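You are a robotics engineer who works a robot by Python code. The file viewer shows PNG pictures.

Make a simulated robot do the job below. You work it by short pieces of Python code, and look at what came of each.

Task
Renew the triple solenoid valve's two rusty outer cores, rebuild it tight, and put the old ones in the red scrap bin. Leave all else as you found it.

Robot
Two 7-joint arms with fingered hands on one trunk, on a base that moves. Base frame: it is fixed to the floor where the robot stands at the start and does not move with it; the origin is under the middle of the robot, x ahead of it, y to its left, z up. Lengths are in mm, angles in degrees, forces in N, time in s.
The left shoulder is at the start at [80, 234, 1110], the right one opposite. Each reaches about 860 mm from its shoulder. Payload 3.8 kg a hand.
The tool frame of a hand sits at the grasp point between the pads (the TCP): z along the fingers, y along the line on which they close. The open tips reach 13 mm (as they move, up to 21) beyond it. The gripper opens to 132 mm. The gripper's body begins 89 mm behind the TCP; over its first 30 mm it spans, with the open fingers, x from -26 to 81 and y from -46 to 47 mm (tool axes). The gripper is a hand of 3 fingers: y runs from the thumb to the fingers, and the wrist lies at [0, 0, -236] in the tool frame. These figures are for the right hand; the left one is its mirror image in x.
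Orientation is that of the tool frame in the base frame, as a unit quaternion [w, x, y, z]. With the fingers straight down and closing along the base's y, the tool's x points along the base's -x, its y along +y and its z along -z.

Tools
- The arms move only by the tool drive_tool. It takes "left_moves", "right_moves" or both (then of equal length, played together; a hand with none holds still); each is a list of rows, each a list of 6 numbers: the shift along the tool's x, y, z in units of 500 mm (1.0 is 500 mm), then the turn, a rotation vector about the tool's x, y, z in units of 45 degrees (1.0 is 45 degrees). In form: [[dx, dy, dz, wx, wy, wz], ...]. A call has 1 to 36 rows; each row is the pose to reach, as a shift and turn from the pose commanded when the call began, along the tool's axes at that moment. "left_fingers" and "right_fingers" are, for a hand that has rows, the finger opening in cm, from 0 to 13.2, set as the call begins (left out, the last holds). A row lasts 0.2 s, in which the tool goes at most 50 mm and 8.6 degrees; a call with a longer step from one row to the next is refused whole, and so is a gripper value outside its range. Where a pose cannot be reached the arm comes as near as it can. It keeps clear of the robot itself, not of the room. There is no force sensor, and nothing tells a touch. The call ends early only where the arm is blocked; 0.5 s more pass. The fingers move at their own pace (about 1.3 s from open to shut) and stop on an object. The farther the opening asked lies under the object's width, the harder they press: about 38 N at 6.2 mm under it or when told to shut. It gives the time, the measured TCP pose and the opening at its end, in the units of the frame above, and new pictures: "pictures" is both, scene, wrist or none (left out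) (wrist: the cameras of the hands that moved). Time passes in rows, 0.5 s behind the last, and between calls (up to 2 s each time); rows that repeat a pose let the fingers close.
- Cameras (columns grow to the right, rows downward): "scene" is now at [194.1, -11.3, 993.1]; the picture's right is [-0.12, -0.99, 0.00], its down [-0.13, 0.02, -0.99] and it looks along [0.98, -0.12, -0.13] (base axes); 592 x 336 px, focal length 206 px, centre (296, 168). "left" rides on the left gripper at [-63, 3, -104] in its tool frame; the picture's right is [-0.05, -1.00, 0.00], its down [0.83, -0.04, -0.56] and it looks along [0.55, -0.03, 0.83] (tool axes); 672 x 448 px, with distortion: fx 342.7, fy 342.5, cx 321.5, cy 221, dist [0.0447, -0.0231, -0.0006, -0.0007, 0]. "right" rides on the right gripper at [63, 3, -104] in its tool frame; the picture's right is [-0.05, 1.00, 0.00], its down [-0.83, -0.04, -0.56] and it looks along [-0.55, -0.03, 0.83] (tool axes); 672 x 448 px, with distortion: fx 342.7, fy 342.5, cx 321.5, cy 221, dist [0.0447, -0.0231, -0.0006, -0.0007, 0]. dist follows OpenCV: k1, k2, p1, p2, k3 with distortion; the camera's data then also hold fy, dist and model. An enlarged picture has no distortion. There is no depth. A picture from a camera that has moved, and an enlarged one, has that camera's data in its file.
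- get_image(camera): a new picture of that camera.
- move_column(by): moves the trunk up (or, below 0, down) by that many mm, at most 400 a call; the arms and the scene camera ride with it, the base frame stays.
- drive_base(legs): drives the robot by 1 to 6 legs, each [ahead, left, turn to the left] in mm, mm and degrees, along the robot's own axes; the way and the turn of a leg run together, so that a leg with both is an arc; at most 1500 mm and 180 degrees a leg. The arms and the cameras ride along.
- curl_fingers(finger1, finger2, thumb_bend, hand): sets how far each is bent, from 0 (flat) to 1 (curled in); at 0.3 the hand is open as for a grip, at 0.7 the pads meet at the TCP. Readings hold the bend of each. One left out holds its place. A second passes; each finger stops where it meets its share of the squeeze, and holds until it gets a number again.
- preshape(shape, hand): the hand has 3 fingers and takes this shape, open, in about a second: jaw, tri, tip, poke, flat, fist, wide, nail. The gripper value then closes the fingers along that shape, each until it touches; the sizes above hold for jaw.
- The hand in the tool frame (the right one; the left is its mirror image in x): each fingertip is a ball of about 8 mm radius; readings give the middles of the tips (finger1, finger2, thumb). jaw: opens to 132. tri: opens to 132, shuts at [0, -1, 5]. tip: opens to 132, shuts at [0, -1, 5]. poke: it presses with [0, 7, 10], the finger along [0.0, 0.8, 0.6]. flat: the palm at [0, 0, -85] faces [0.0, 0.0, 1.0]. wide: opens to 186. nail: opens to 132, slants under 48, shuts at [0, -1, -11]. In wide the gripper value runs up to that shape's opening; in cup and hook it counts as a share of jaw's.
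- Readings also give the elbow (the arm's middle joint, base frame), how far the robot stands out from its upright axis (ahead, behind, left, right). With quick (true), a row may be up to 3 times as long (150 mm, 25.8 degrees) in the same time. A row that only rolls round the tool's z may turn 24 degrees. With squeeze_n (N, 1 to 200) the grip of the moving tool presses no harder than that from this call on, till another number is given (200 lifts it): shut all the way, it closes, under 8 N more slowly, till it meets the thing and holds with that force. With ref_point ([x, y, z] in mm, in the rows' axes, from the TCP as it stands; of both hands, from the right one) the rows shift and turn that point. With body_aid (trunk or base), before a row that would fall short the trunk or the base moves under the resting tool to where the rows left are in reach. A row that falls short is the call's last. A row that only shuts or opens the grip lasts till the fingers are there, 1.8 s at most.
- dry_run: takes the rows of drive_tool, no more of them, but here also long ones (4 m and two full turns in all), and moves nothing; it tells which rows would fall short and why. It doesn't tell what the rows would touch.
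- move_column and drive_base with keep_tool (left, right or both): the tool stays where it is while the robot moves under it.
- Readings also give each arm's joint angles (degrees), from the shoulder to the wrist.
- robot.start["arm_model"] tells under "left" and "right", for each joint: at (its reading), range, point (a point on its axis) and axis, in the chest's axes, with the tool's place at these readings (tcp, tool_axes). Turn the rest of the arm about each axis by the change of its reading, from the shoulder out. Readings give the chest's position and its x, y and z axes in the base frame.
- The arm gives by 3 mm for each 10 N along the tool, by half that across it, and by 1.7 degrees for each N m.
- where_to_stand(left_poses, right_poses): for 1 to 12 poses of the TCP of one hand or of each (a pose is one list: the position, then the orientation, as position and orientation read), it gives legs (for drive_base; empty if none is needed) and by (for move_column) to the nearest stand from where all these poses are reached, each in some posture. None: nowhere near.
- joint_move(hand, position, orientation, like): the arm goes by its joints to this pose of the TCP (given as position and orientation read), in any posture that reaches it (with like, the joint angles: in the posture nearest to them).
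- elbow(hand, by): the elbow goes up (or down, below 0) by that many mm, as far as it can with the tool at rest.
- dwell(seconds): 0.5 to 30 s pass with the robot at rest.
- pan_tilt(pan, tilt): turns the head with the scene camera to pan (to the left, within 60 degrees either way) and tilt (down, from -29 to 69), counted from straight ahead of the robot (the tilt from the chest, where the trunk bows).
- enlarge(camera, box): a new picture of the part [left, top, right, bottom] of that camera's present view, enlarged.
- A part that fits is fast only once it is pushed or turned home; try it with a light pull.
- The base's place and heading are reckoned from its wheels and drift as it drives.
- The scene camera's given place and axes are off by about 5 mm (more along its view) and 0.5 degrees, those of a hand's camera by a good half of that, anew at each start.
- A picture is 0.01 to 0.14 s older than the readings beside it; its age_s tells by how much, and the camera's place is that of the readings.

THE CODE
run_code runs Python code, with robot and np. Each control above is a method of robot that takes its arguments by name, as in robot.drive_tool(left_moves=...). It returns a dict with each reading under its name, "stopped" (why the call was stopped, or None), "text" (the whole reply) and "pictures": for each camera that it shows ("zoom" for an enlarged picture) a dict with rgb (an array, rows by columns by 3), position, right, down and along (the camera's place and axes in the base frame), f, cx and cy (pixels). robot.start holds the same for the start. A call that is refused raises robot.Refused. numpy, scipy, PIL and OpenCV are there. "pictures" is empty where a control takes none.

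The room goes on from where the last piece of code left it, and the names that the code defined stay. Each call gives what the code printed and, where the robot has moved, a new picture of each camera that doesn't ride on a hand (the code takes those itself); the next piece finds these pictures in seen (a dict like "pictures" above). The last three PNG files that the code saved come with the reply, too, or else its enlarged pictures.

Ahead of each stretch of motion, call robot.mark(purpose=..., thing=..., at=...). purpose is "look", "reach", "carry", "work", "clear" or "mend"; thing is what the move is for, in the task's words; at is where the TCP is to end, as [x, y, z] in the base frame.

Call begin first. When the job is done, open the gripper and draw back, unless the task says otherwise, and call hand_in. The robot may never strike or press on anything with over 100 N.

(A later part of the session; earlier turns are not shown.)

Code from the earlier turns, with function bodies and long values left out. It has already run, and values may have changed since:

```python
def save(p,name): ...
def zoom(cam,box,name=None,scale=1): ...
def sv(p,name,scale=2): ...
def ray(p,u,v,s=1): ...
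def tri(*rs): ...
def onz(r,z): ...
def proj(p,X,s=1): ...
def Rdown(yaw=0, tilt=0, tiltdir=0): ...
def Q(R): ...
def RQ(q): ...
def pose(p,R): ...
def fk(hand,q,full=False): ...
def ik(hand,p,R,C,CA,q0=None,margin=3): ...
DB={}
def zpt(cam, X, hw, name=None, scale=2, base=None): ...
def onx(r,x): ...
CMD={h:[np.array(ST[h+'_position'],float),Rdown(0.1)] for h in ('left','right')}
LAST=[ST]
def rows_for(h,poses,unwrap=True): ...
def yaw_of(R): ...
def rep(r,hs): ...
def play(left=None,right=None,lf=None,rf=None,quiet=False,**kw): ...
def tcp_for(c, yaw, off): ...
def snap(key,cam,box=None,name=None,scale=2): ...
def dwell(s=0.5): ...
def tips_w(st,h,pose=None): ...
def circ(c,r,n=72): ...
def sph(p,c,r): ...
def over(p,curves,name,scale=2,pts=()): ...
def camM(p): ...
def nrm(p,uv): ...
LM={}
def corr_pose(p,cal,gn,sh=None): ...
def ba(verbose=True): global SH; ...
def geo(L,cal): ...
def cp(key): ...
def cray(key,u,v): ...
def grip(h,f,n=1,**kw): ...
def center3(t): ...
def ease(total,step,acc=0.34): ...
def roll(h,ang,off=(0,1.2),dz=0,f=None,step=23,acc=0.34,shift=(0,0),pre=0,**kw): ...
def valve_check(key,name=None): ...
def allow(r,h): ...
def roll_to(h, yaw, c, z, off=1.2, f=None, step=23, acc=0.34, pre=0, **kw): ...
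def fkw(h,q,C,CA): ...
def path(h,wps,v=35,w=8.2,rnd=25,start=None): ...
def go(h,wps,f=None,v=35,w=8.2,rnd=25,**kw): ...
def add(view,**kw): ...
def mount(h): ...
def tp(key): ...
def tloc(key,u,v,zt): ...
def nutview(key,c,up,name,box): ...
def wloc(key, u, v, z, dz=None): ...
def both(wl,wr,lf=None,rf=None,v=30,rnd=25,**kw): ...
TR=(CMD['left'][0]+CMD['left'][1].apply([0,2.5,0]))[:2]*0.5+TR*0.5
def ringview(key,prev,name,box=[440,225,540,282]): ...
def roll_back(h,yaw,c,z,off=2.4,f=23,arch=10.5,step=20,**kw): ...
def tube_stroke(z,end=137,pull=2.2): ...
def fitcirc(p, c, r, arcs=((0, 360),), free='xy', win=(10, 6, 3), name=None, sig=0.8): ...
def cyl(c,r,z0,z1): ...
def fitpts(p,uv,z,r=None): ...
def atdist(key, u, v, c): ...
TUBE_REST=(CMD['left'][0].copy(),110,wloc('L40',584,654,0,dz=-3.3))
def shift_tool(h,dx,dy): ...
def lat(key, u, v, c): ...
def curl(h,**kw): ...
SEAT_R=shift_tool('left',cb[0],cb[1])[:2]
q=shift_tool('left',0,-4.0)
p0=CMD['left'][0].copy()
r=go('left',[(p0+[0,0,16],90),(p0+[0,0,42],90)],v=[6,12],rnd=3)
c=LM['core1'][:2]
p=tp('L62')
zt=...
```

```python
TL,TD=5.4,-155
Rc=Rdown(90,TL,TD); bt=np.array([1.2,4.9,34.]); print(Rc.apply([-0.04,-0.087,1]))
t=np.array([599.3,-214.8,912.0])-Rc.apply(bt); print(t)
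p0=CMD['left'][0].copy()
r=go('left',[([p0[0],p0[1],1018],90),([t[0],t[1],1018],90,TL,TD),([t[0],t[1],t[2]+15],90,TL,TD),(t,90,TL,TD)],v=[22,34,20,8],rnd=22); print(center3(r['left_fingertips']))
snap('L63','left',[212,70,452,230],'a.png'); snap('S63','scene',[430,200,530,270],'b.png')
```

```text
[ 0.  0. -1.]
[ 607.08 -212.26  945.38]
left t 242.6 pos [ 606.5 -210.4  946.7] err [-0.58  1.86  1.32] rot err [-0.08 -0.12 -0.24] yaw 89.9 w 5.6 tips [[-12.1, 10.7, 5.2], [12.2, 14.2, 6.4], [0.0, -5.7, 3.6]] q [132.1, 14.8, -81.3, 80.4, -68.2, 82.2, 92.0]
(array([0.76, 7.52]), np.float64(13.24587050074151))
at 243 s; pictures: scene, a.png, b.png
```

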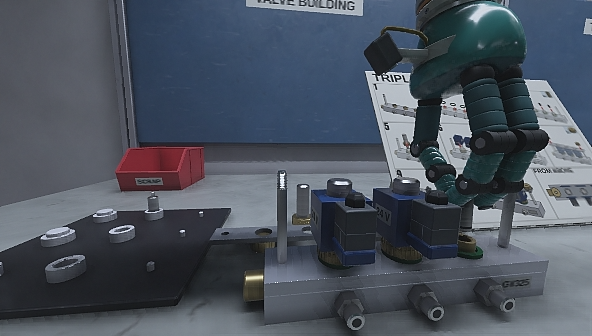

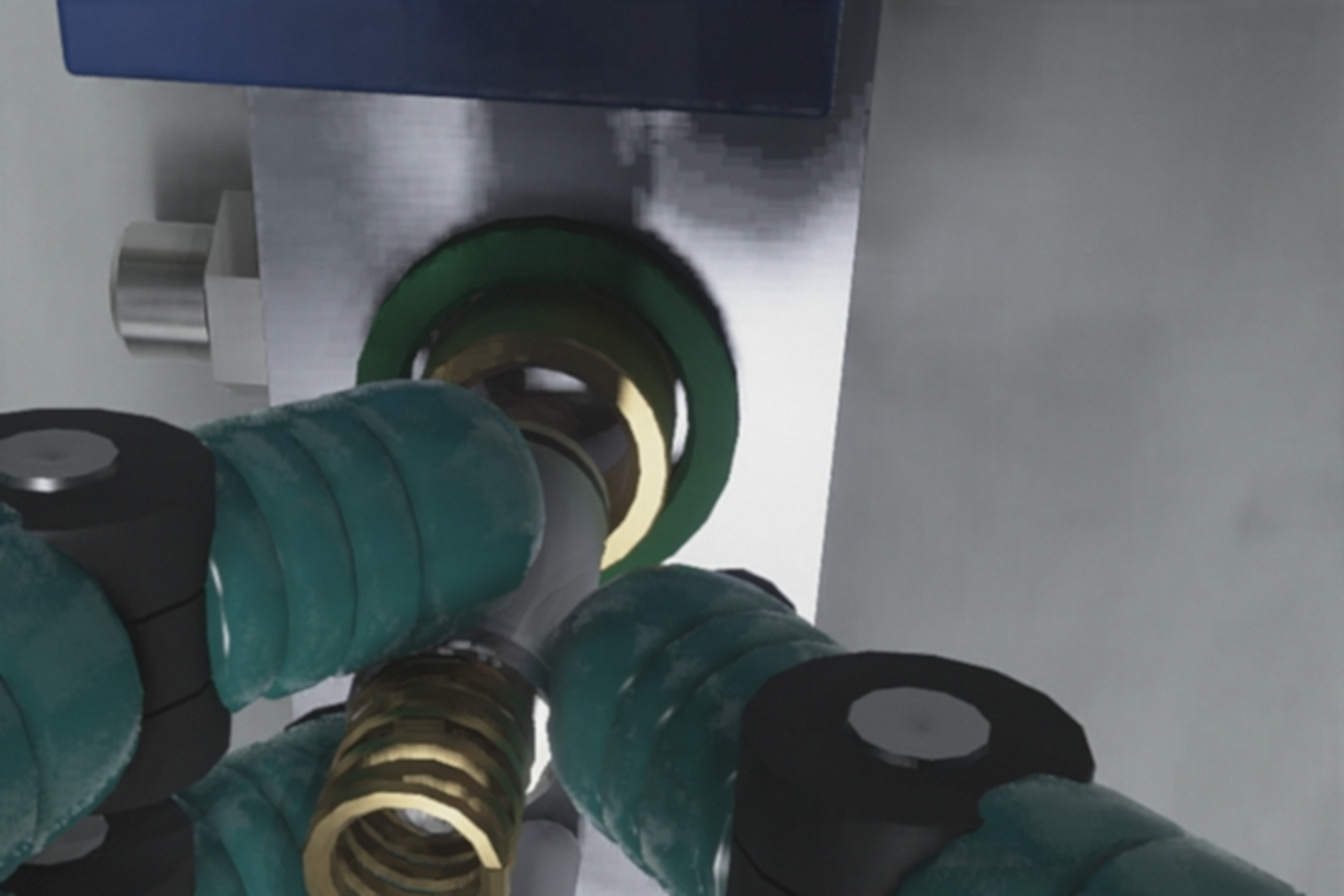

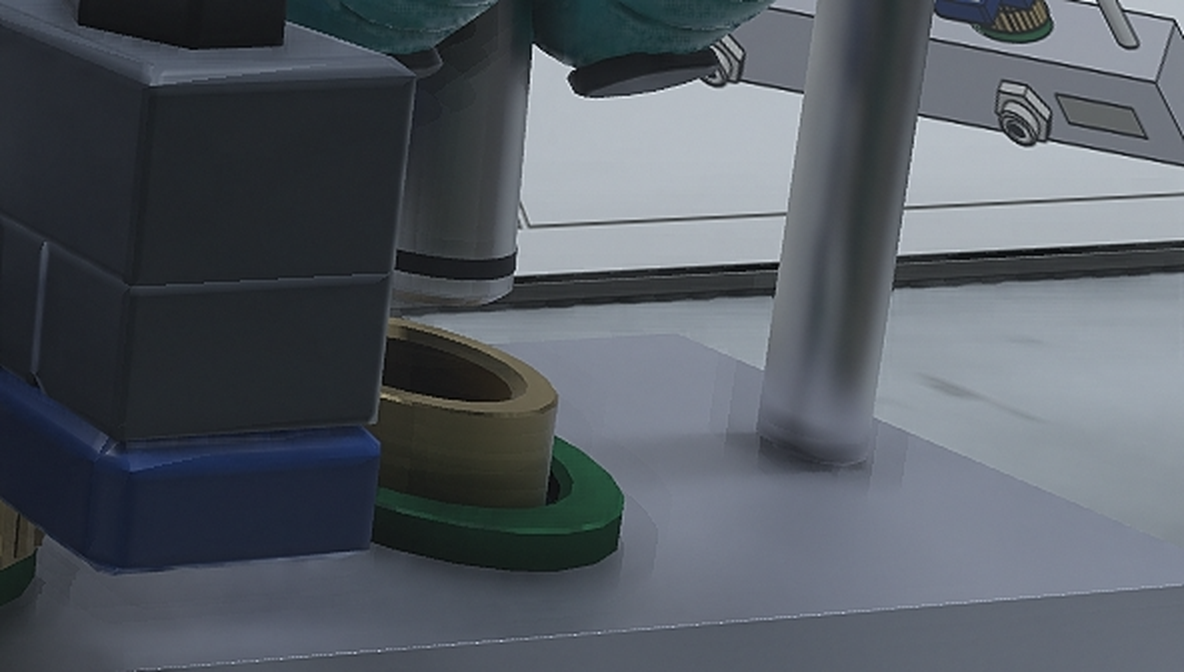

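```python
def wp(key,dz=0):
    # hand camera in the command frame, hand taken dz lower than commanded
    p=tp(key); pc,R=p['cmd'][p['cam']]; M=R.as_matrix()
    p.update(position=M@p['position']+pc-[0,0,dz],right=M@p['right'],down=M@p['down'],along=M@p['along']); return p
c=np.array([598.5,-214.])
for n,uv in dict(coreRb=(515,265),coreRt=(532,30),corefront=(440,307),bossR=(557,403),boreR=(510,390),bossfront=(440,413)).items(): print(n,lat('S63',*uv,c if 'front' not in n else c+[-5,5]))
p=wp('L63',0)
cb,e=fitcirc(p,onz(ray(p,540,465,2),902.5),10.75,((-60,130),),free='xy',win=(6,4,3)); print('boss',cb,e)
print('core',fitpts(p,[(530,421),(575,443),(601,478),(609,515)],912.3,7.0))
over(p,[circ(cb[:3],cb[3]),circ([cb[0],cb[1],912.3],7)],'a.png')
```

```text
coreRb (-6.81, 915.07, array([0.73, 0.68]))
coreRt (-5.99, 937.15, array([0.73, 0.68]))
corefront (-1.62, 911.93, array([0.73, 0.68]))
bossR (-10.82, 903.08, array([0.73, 0.68]))
boreR (-7.54, 903.18, array([0.73, 0.68]))
bossfront (-2.5, 902.03, array([0.73, 0.68]))
boss [ 599.69 -215.44  902.5    10.75] 0.52
core [ 599.58 -214.57]
at 243 s; pictures: a.png
```

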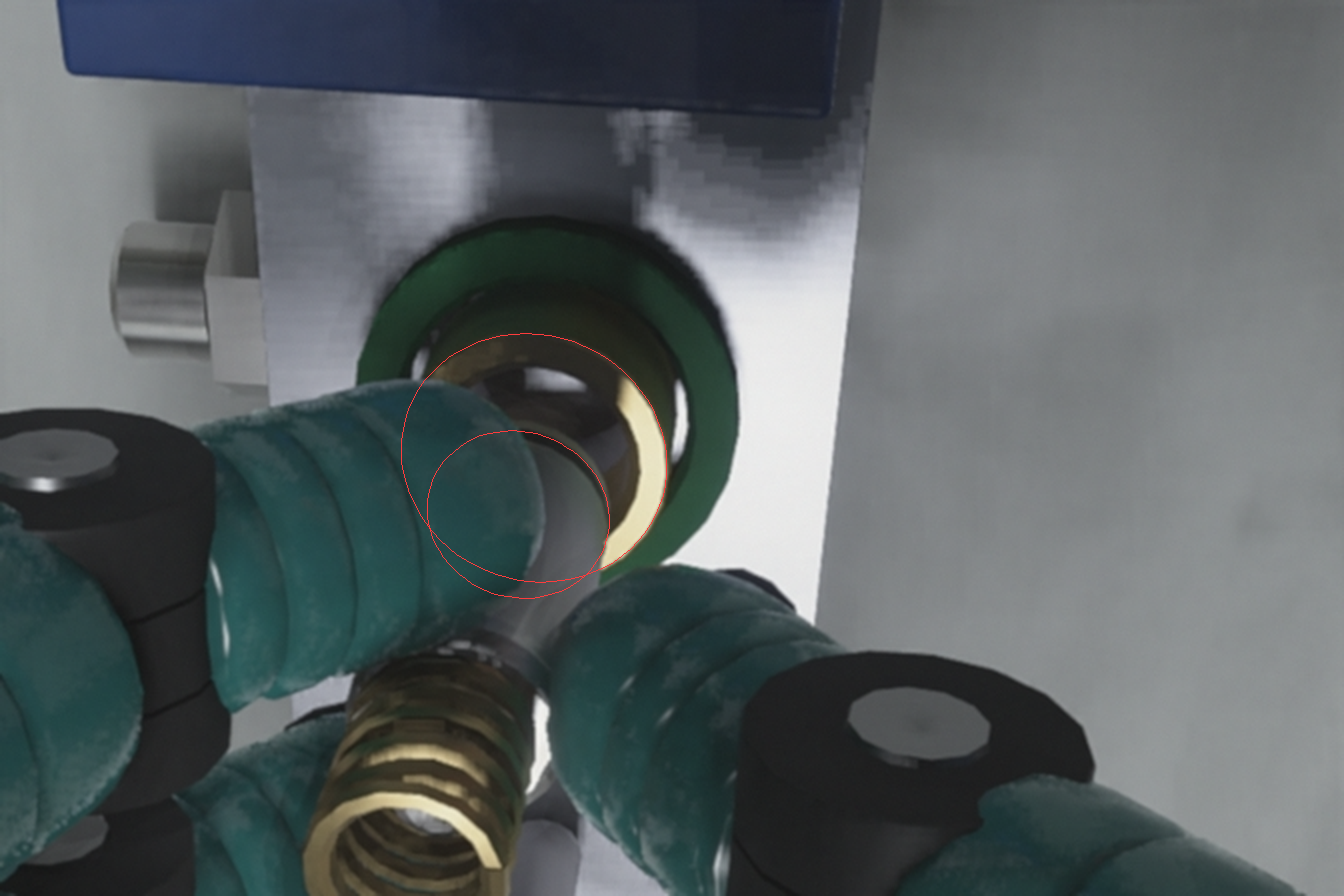

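```python
q=CMD['left'][0]+[0.1,-0.6,0]
r=go('left',[(q-[0,0,8],90,TL,TD),(q-[0,0,30.0],90,TL,TD)],v=[4,4],rnd=2); print(center3(r['left_fingertips']))
snap('L64','left',[212,90,452,250],'a.png'); snap('S64','scene',[430,200,530,270],'b.png')
```

```text
left t 244.9 pos [ 606.6 -211.4  917.1] err [-0.58  1.46  1.72] rot err [-0.16  0.13 -0.32] yaw 89.9 w 6.6 tips [[-11.7, 9.8, 5.4], [11.7, 12.6, 6.0], [0.4, -7.9, 3.6]] q [129.8, 13.8, -83.1, 80.7, -70.1, 79.8, 92.2]
(array([0.71, 5.3 ]), np.float64(13.198984597675803))
at 245 s; pictures: scene, a.png, b.png
```

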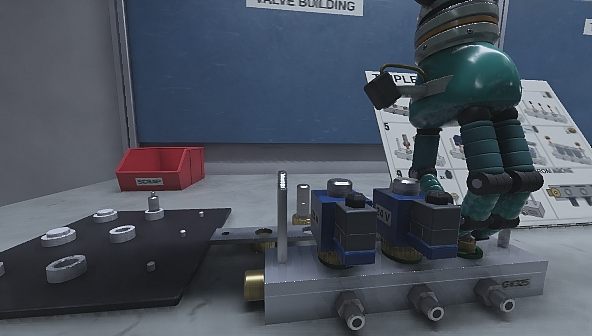

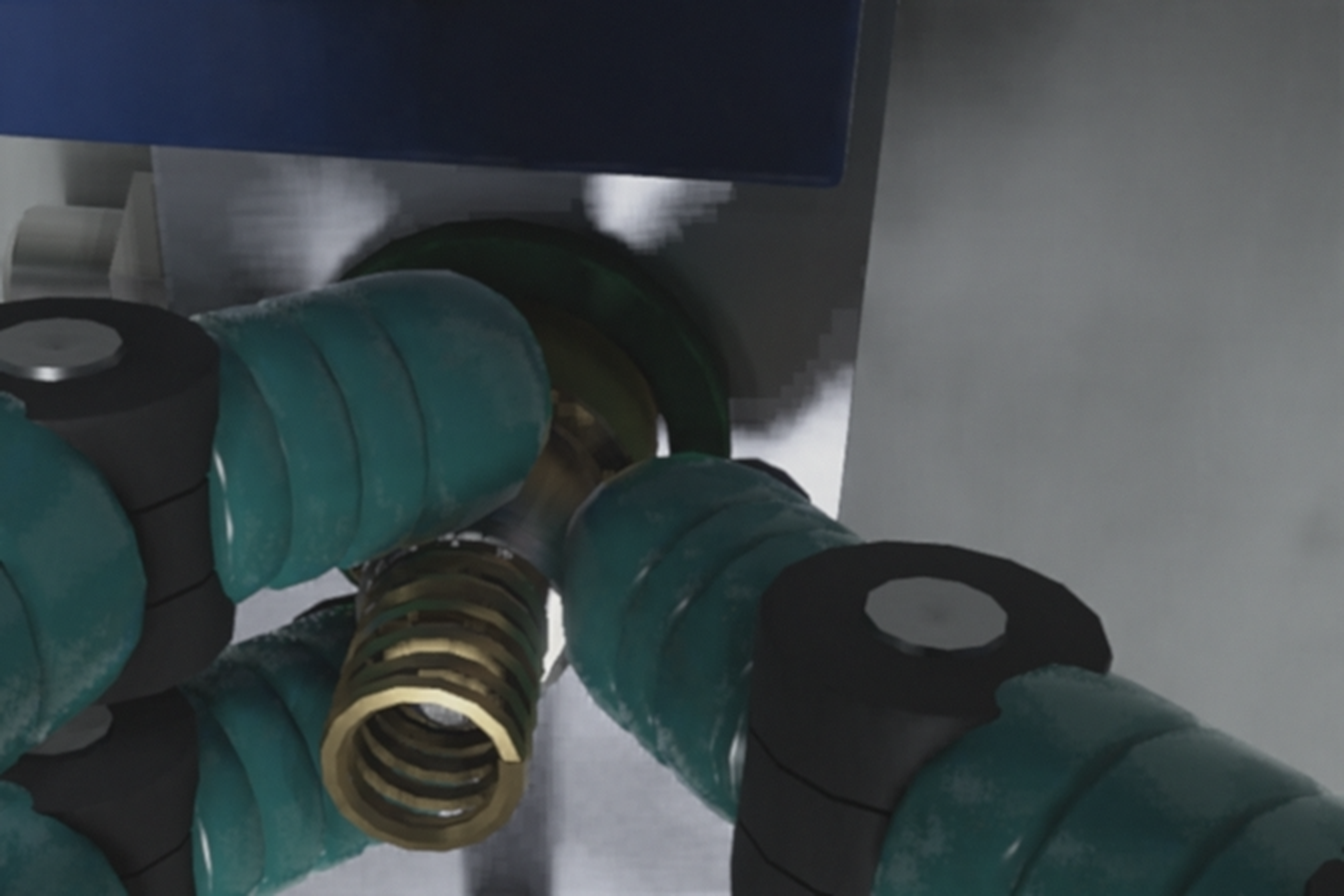

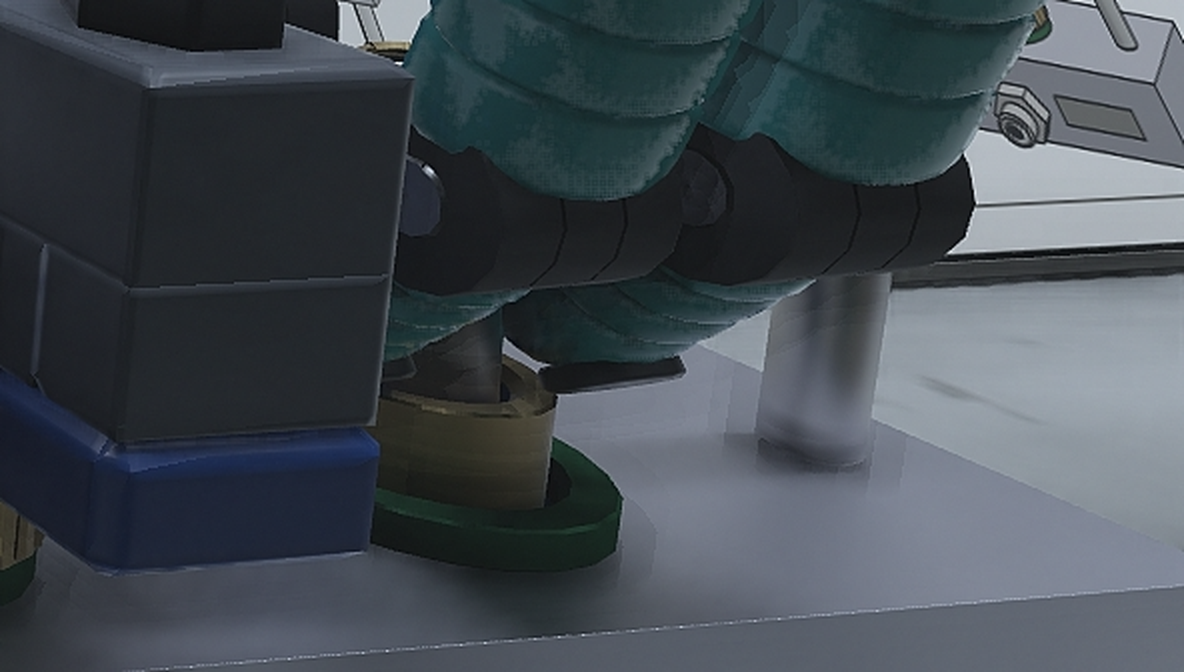

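```python
robot.mark(purpose='clear',thing='new core with spring',at=[606,-213,960])
p0=CMD['left'][0].copy()
r=play(left=[(p0-[0,0,0.8],CMD['left'][1])],quiet=True)
r=grip('left',28,squeeze_n=200)
snap('L65','left',[212,90,452,250],'c.png')
r=go('left',[(p0+[-1,-1,25],90,TL*0.6,TD),(p0+[-3,-2,60],92)],v=[12,20],rnd=5)
snap('L66','left',[212,70,452,230],'a.png'); snap('S66','scene',[420,165,560,275],'b.png')
```

```text
left t 247.1 pos [ 605.9 -211.9  913.6] err [-1.28  0.96 -0.98] rot err [-0.17 -0.04 -0.4 ] yaw 89.9 w 27.1 tips [[-11.2, 22.9, 4.8], [12.2, 21.8, 5.4], [0.4, -23.0, 3.9]] q [129.6, 13.6, -83.4, 80.9, -70.5, 79.5, 92.4]
left t 248.5 pos [ 603.  -214.5  975.4] err [-1.18  0.36  0.02] rot err [-0.09  0.4  -0.22] yaw 92.0 w 26.8 tips [[-11.4, 22.6, 4.5], [12.2, 21.8, 5.4], [0.4, -23.0, 3.9]] q [137.3, 13.5, -80.7, 79.6, -68.0, 85.3, 96.2]
at 248 s; pictures: scene, c.png, a.png, b.png
```

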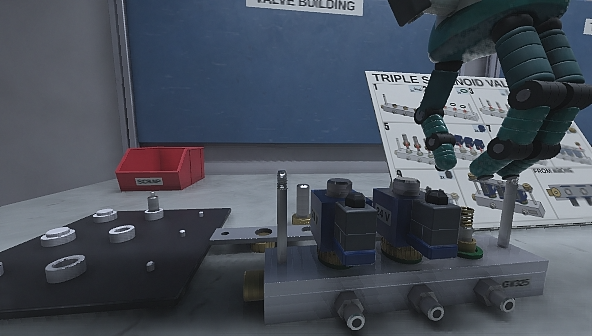

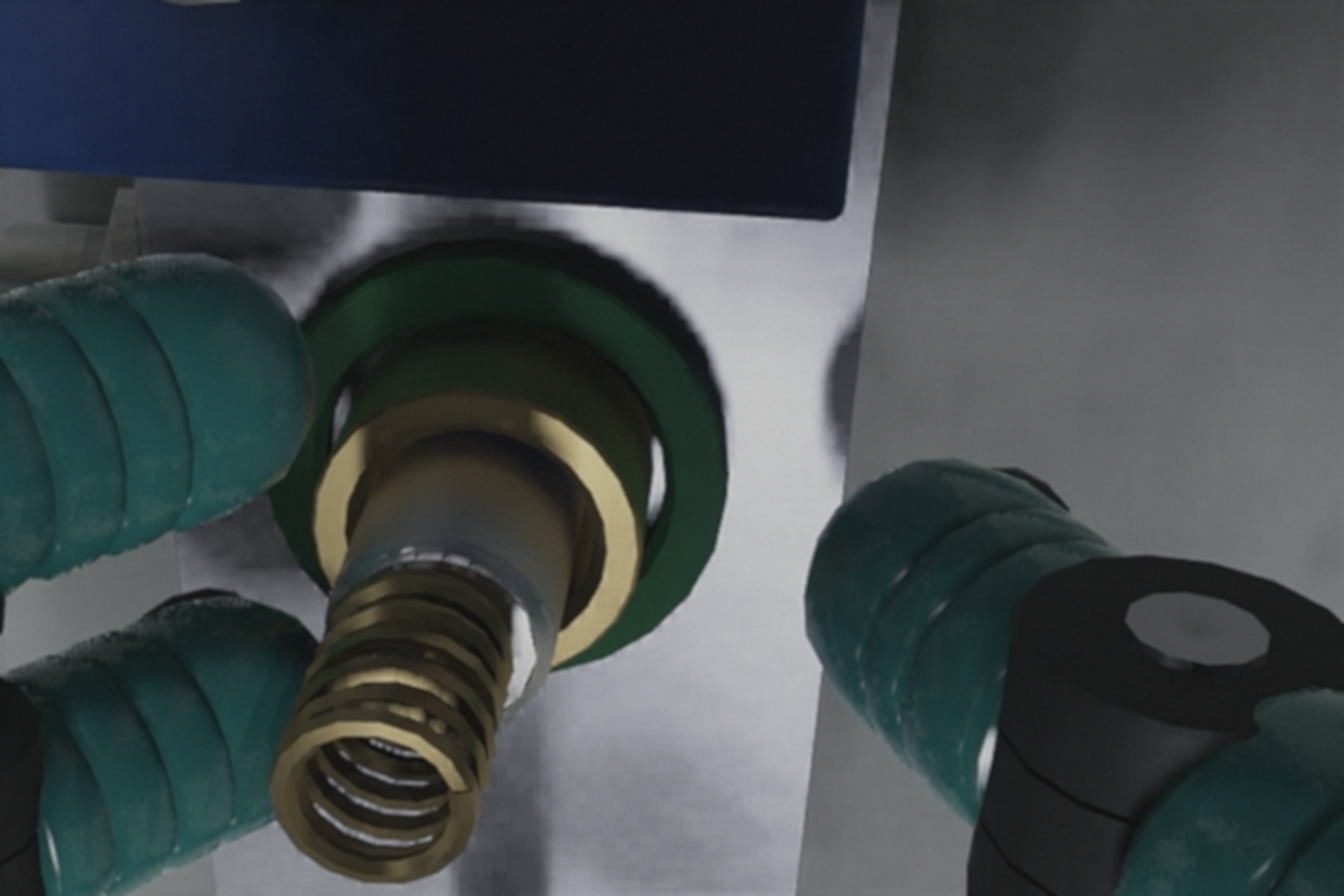

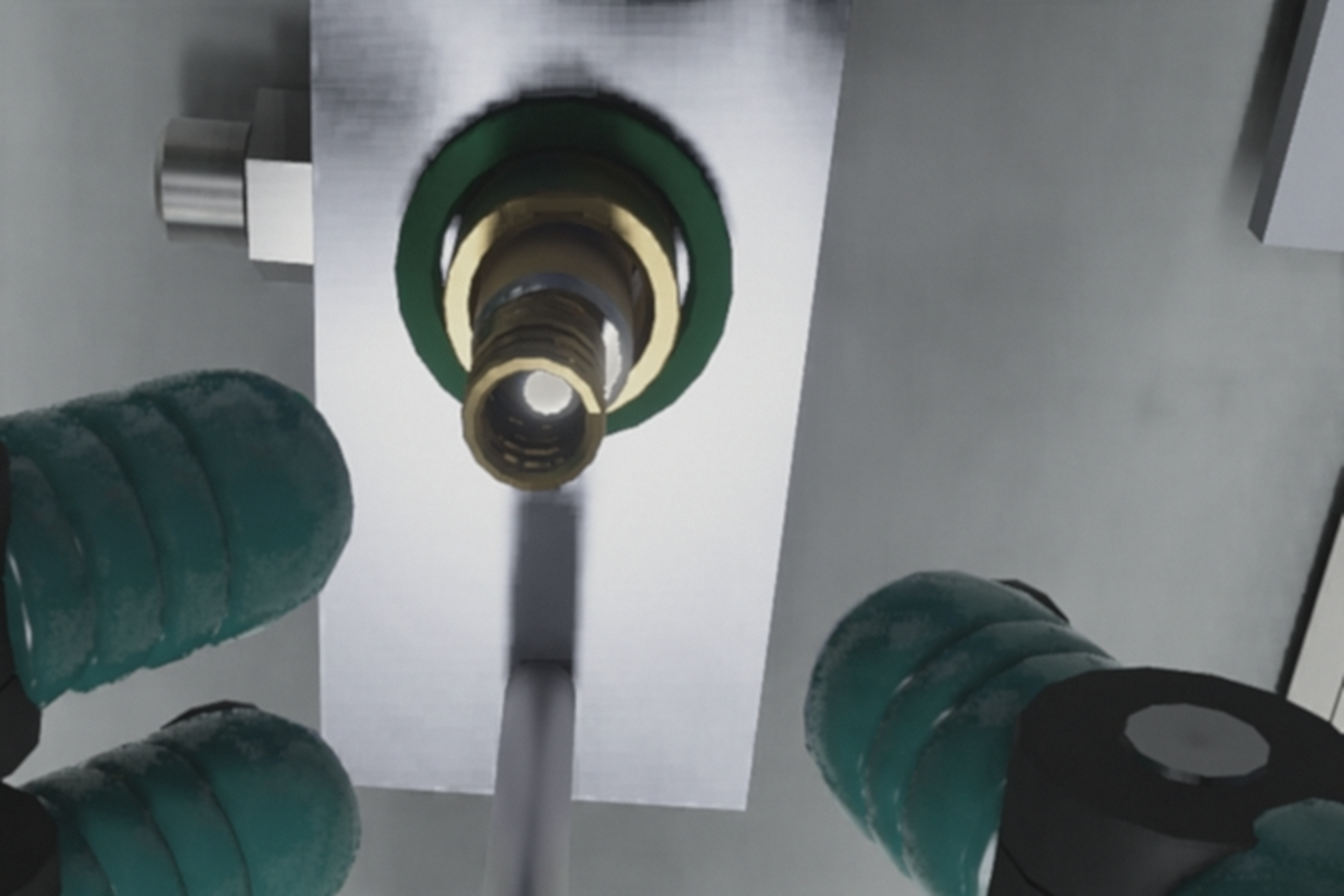

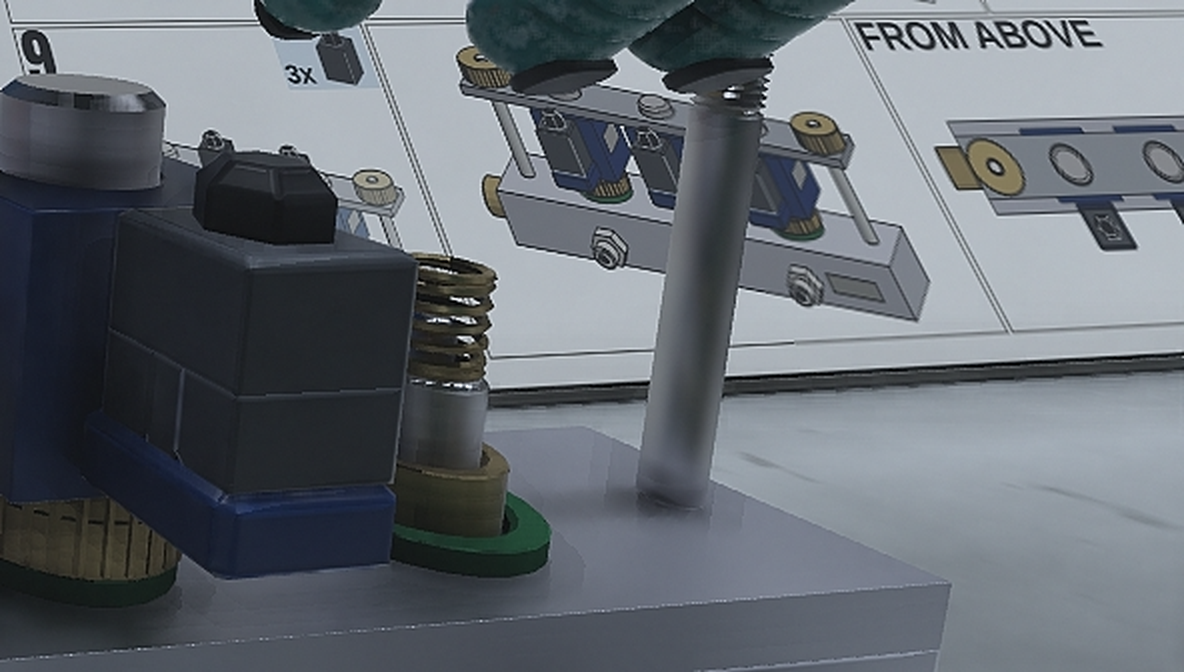

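```python
print('shoulder',atdist('S66',443,381,[598,-214.5]),'spring top',atdist('S66',455,268,[598,-214.5]))
robot.mark(purpose='reach',thing='right tube',at=[750,-90,921])
p0=CMD['left'][0].copy(); c=TUBE_REST[2]; t=tcp_for([c[0],c[1],0],125,2.4)
r=go('left',[([p0[0]+2,p0[1],1000],94),([t[0],t[1],995],122),([t[0],t[1],946],125)],v=[20,32,18],rnd=20)
snap('L67','left',[182,30,482,230],'a.png'); snap('S67','scene',[255,150,355,240],'b.png')
```

```text
shoulder [ 596.68 -215.71  914.03] spring top [ 596.81 -215.59  931.15]
left t 251.0 pos [749.8 -90.  944.5] err [-0.92  0.04 -1.5 ] rot err [-0.1   0.05 -0.28] yaw 125.0 w 26.8 tips [[-11.4, 22.6, 4.5], [12.2, 21.8, 5.4], [0.4, -23.0, 3.9]] q [130.0, 30.1, -89.3, 75.9, -69.8, 83.2, 106.0]
at 251 s; pictures: scene, a.png, b.png
```

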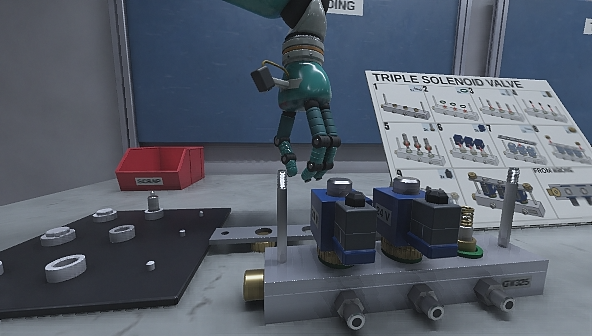

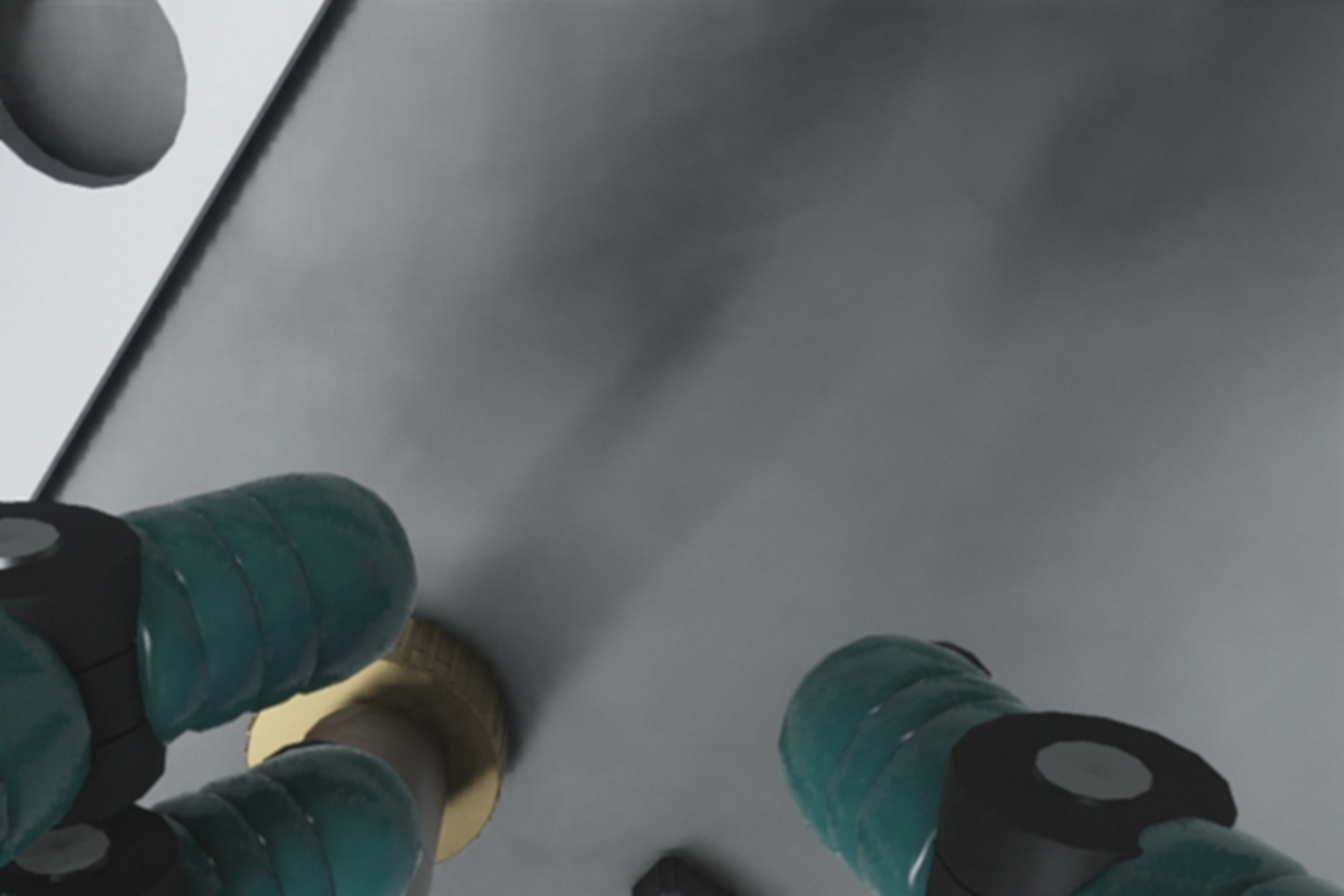

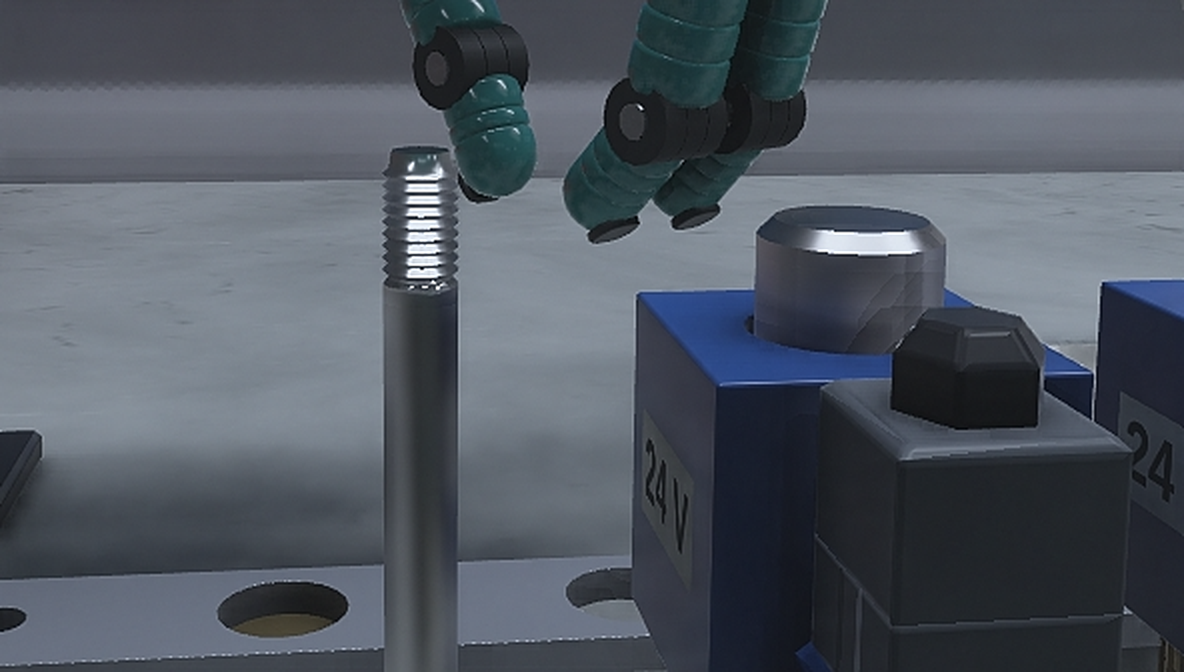

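```python
snap('L68','left',None,'a.png'); snap('S68','scene',[255,150,415,260],'b.png')
print('nail',atdist('S67',610,242,[730,-95]))
print('ring',fitpts(cp('L67'),[(250,740),(275,705),(390,662),(460,690),(500,770),(470,845)],873.7))
print(LAST[0]['text'])
```

```text
nail [729.94 -95.35 929.64]
ring [ 752.06 -143.4    16.32]
clock: 251.0
left_position: [749.8, -90.0, 944.5]
left_orientation: [0.001, 0.886, -0.464, 0.0]
left_gripper_width: 26.8
left_shape: jaw
left_bend: [0.61, 0.61, 0.62]
left_fingertips: [[-11.4, 22.6, 4.5], [12.2, 21.8, 5.4], [0.4, -23.0, 3.9]]
left_joint angles: [130.0, 30.1, -89.3, 75.9, -69.8, 83.2, 106.0]
left_elbow: [629.0, 184.1, 1208.5]
right_position: [585.0, -441.6, 996.9]
right_orientation: [0.001, 0.704, 0.71, 0.0]
right_gripper_width: 56.4
right_shape: jaw
right_bend: [0.53, 0.53, 0.53]
right_fingertips: [[11.9, 36.2, 5.5], [-12.5, 35.6, 4.9], [0.4, -37.9, 4.1]]
right_joint angles: [85.5, 121.2, -50.9, 123.3, -64.2, 88.8, -150.8]
right_elbow: [314.7, -564.6, 1226.2]
left joints allow a turn about the tool's z of: [280.0, -70.0]
trunk travel left (down, up): [-400.0, 82.0]
robot x, y, heading: [239.6, -27.9, 0.2]
stands out: [571.0, 280.0, 302.0, 612.0]
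chest position: [272.5, -29.5, 1098.9]
chest axes: [[0.9134, -0.0018, -0.407], [0.002, 1.0, 0.0001], [0.407, -0.0009, 0.9134]]
head pan, tilt: [-6.7, 7.6]
at 251 s; pictures: a.png, b.png
```

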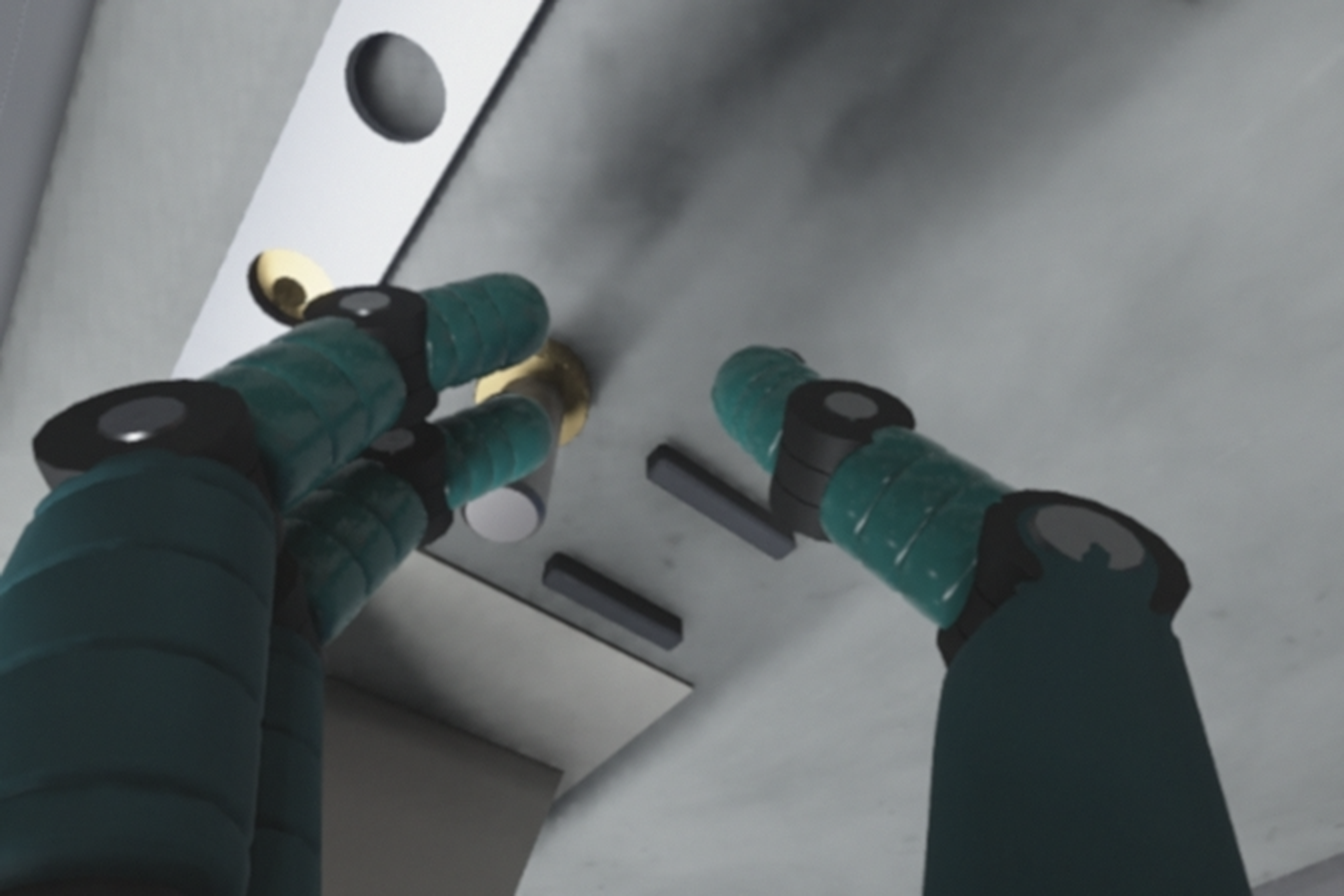

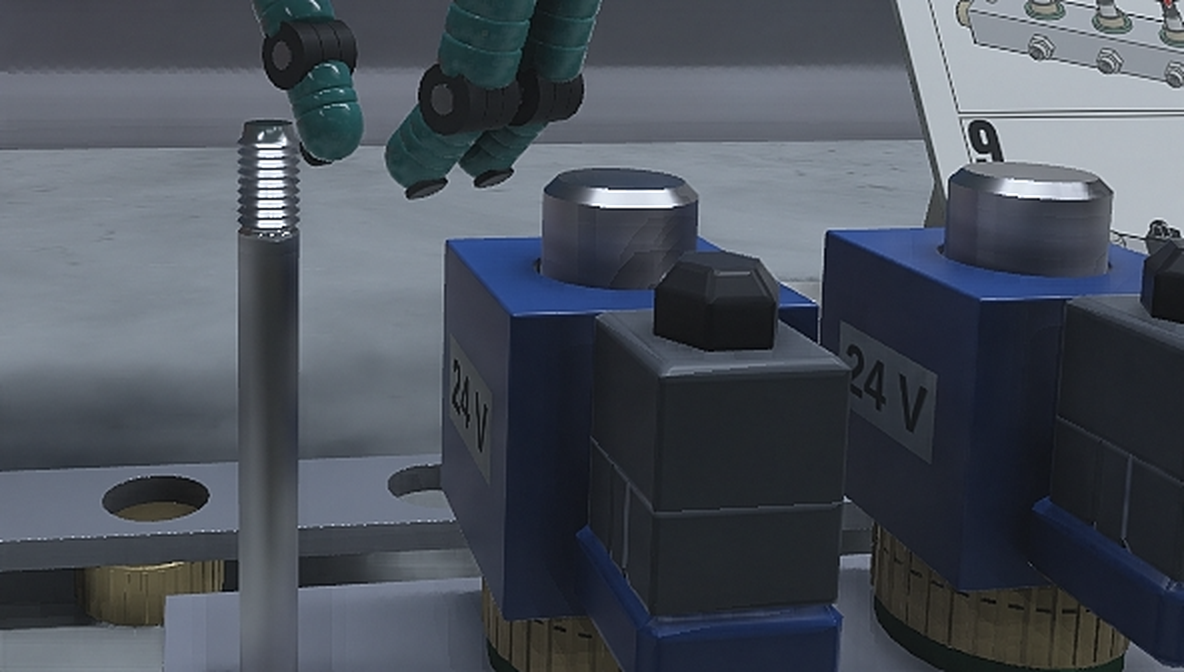

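```python
snap('n1','scene',None,'a.png'); snap('n2','left',None,'b.png')
print(list(DB.keys())[-30:])
```

```text
['L54', 'S54', 'L55', 'S55', 'L56', 'S56', 'L57', 'L58', 'S58', 'L59', 'S59', 'L60', 'S60', 'L61', 'S61', 'L62', 'S62', 'L63', 'S63', 'L64', 'S64', 'L65', 'L66', 'S66', 'L67', 'S67', 'L68', 'S68', 'n1', 'n2']
at 251 s; pictures: a.png, b.png
```

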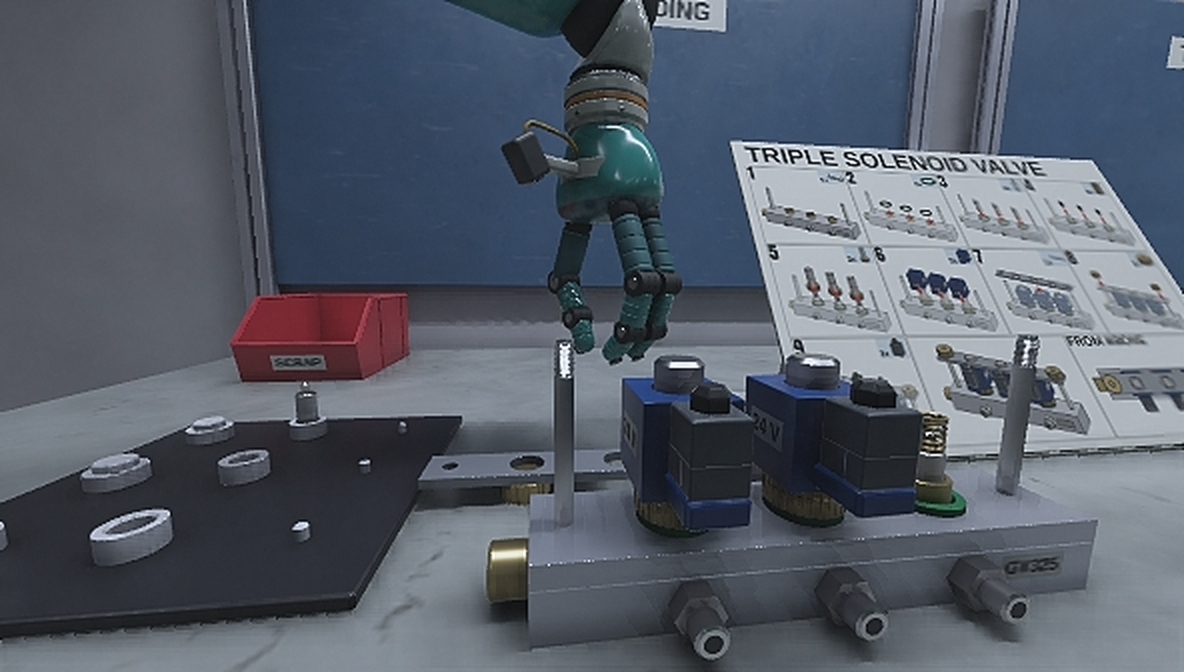

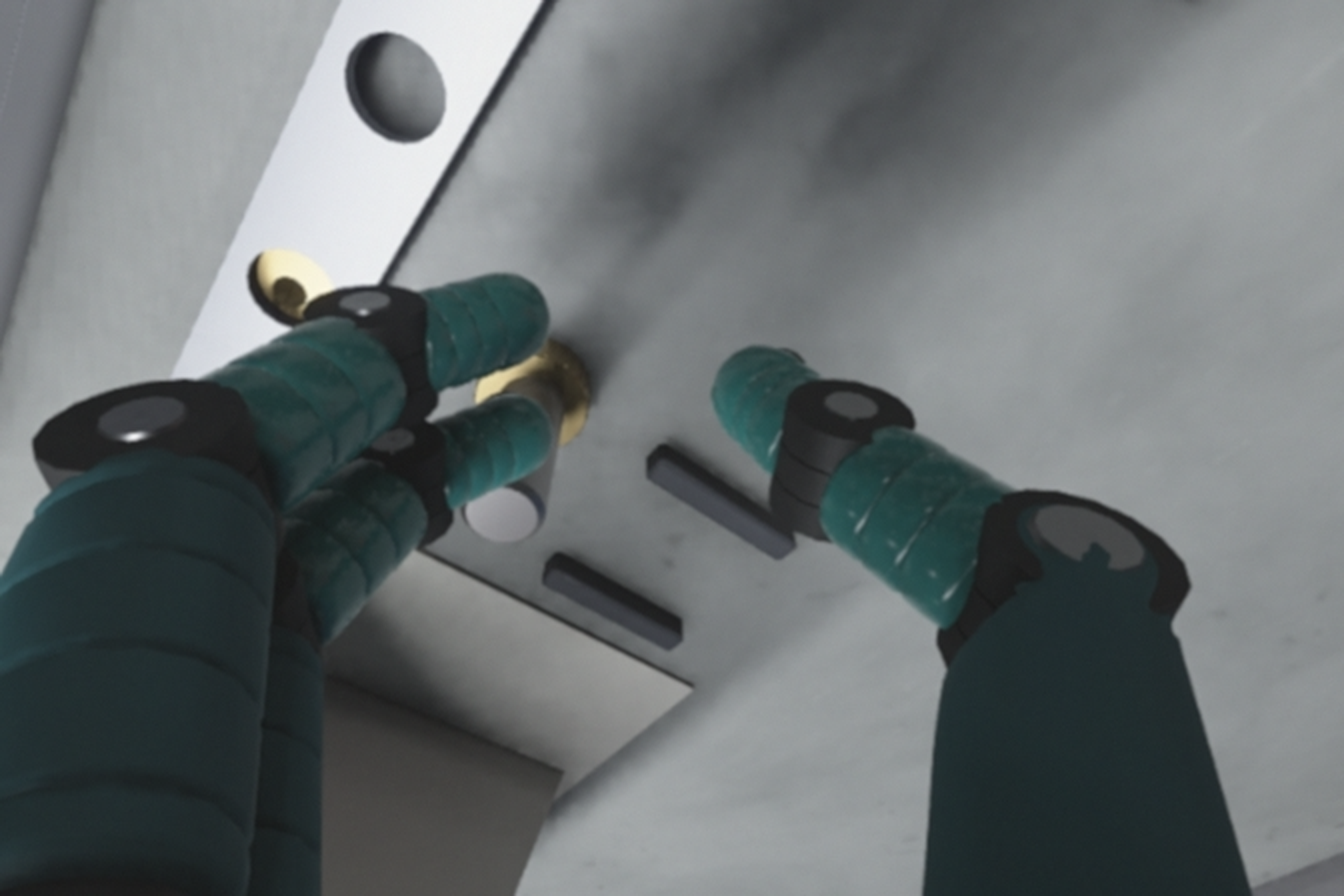

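```python
snap('n3','left',[192,140,372,290],'a.png')
print(wloc('n2',503,512,924.5,dz=946-1.5-924.5), wloc('n2',533,392,868,dz=946-1.5-868))
p=wp('n3',1.5)
x,e=fitcirc(p,[753,-143,924.5],8.7,arcs=((0,360),),free='xy',win=(14,8,4)); print(x,e)
over(p,[circ(x[:3],x[3]),circ([x[0],x[1],860.7],16.5),circ([x[0],x[1],870],16.5)],'b.png')
print(TR,SEAT_R)
```

```text
[ 753.35 -141.25  926.  ] [ 752.95 -141.91  869.5 ]
[ 753.06 -142.46  924.5     8.7 ] 1.35
[ 598.86 -213.95] [ 599.05 -216.05]
at 251 s; pictures: a.png, b.png
```

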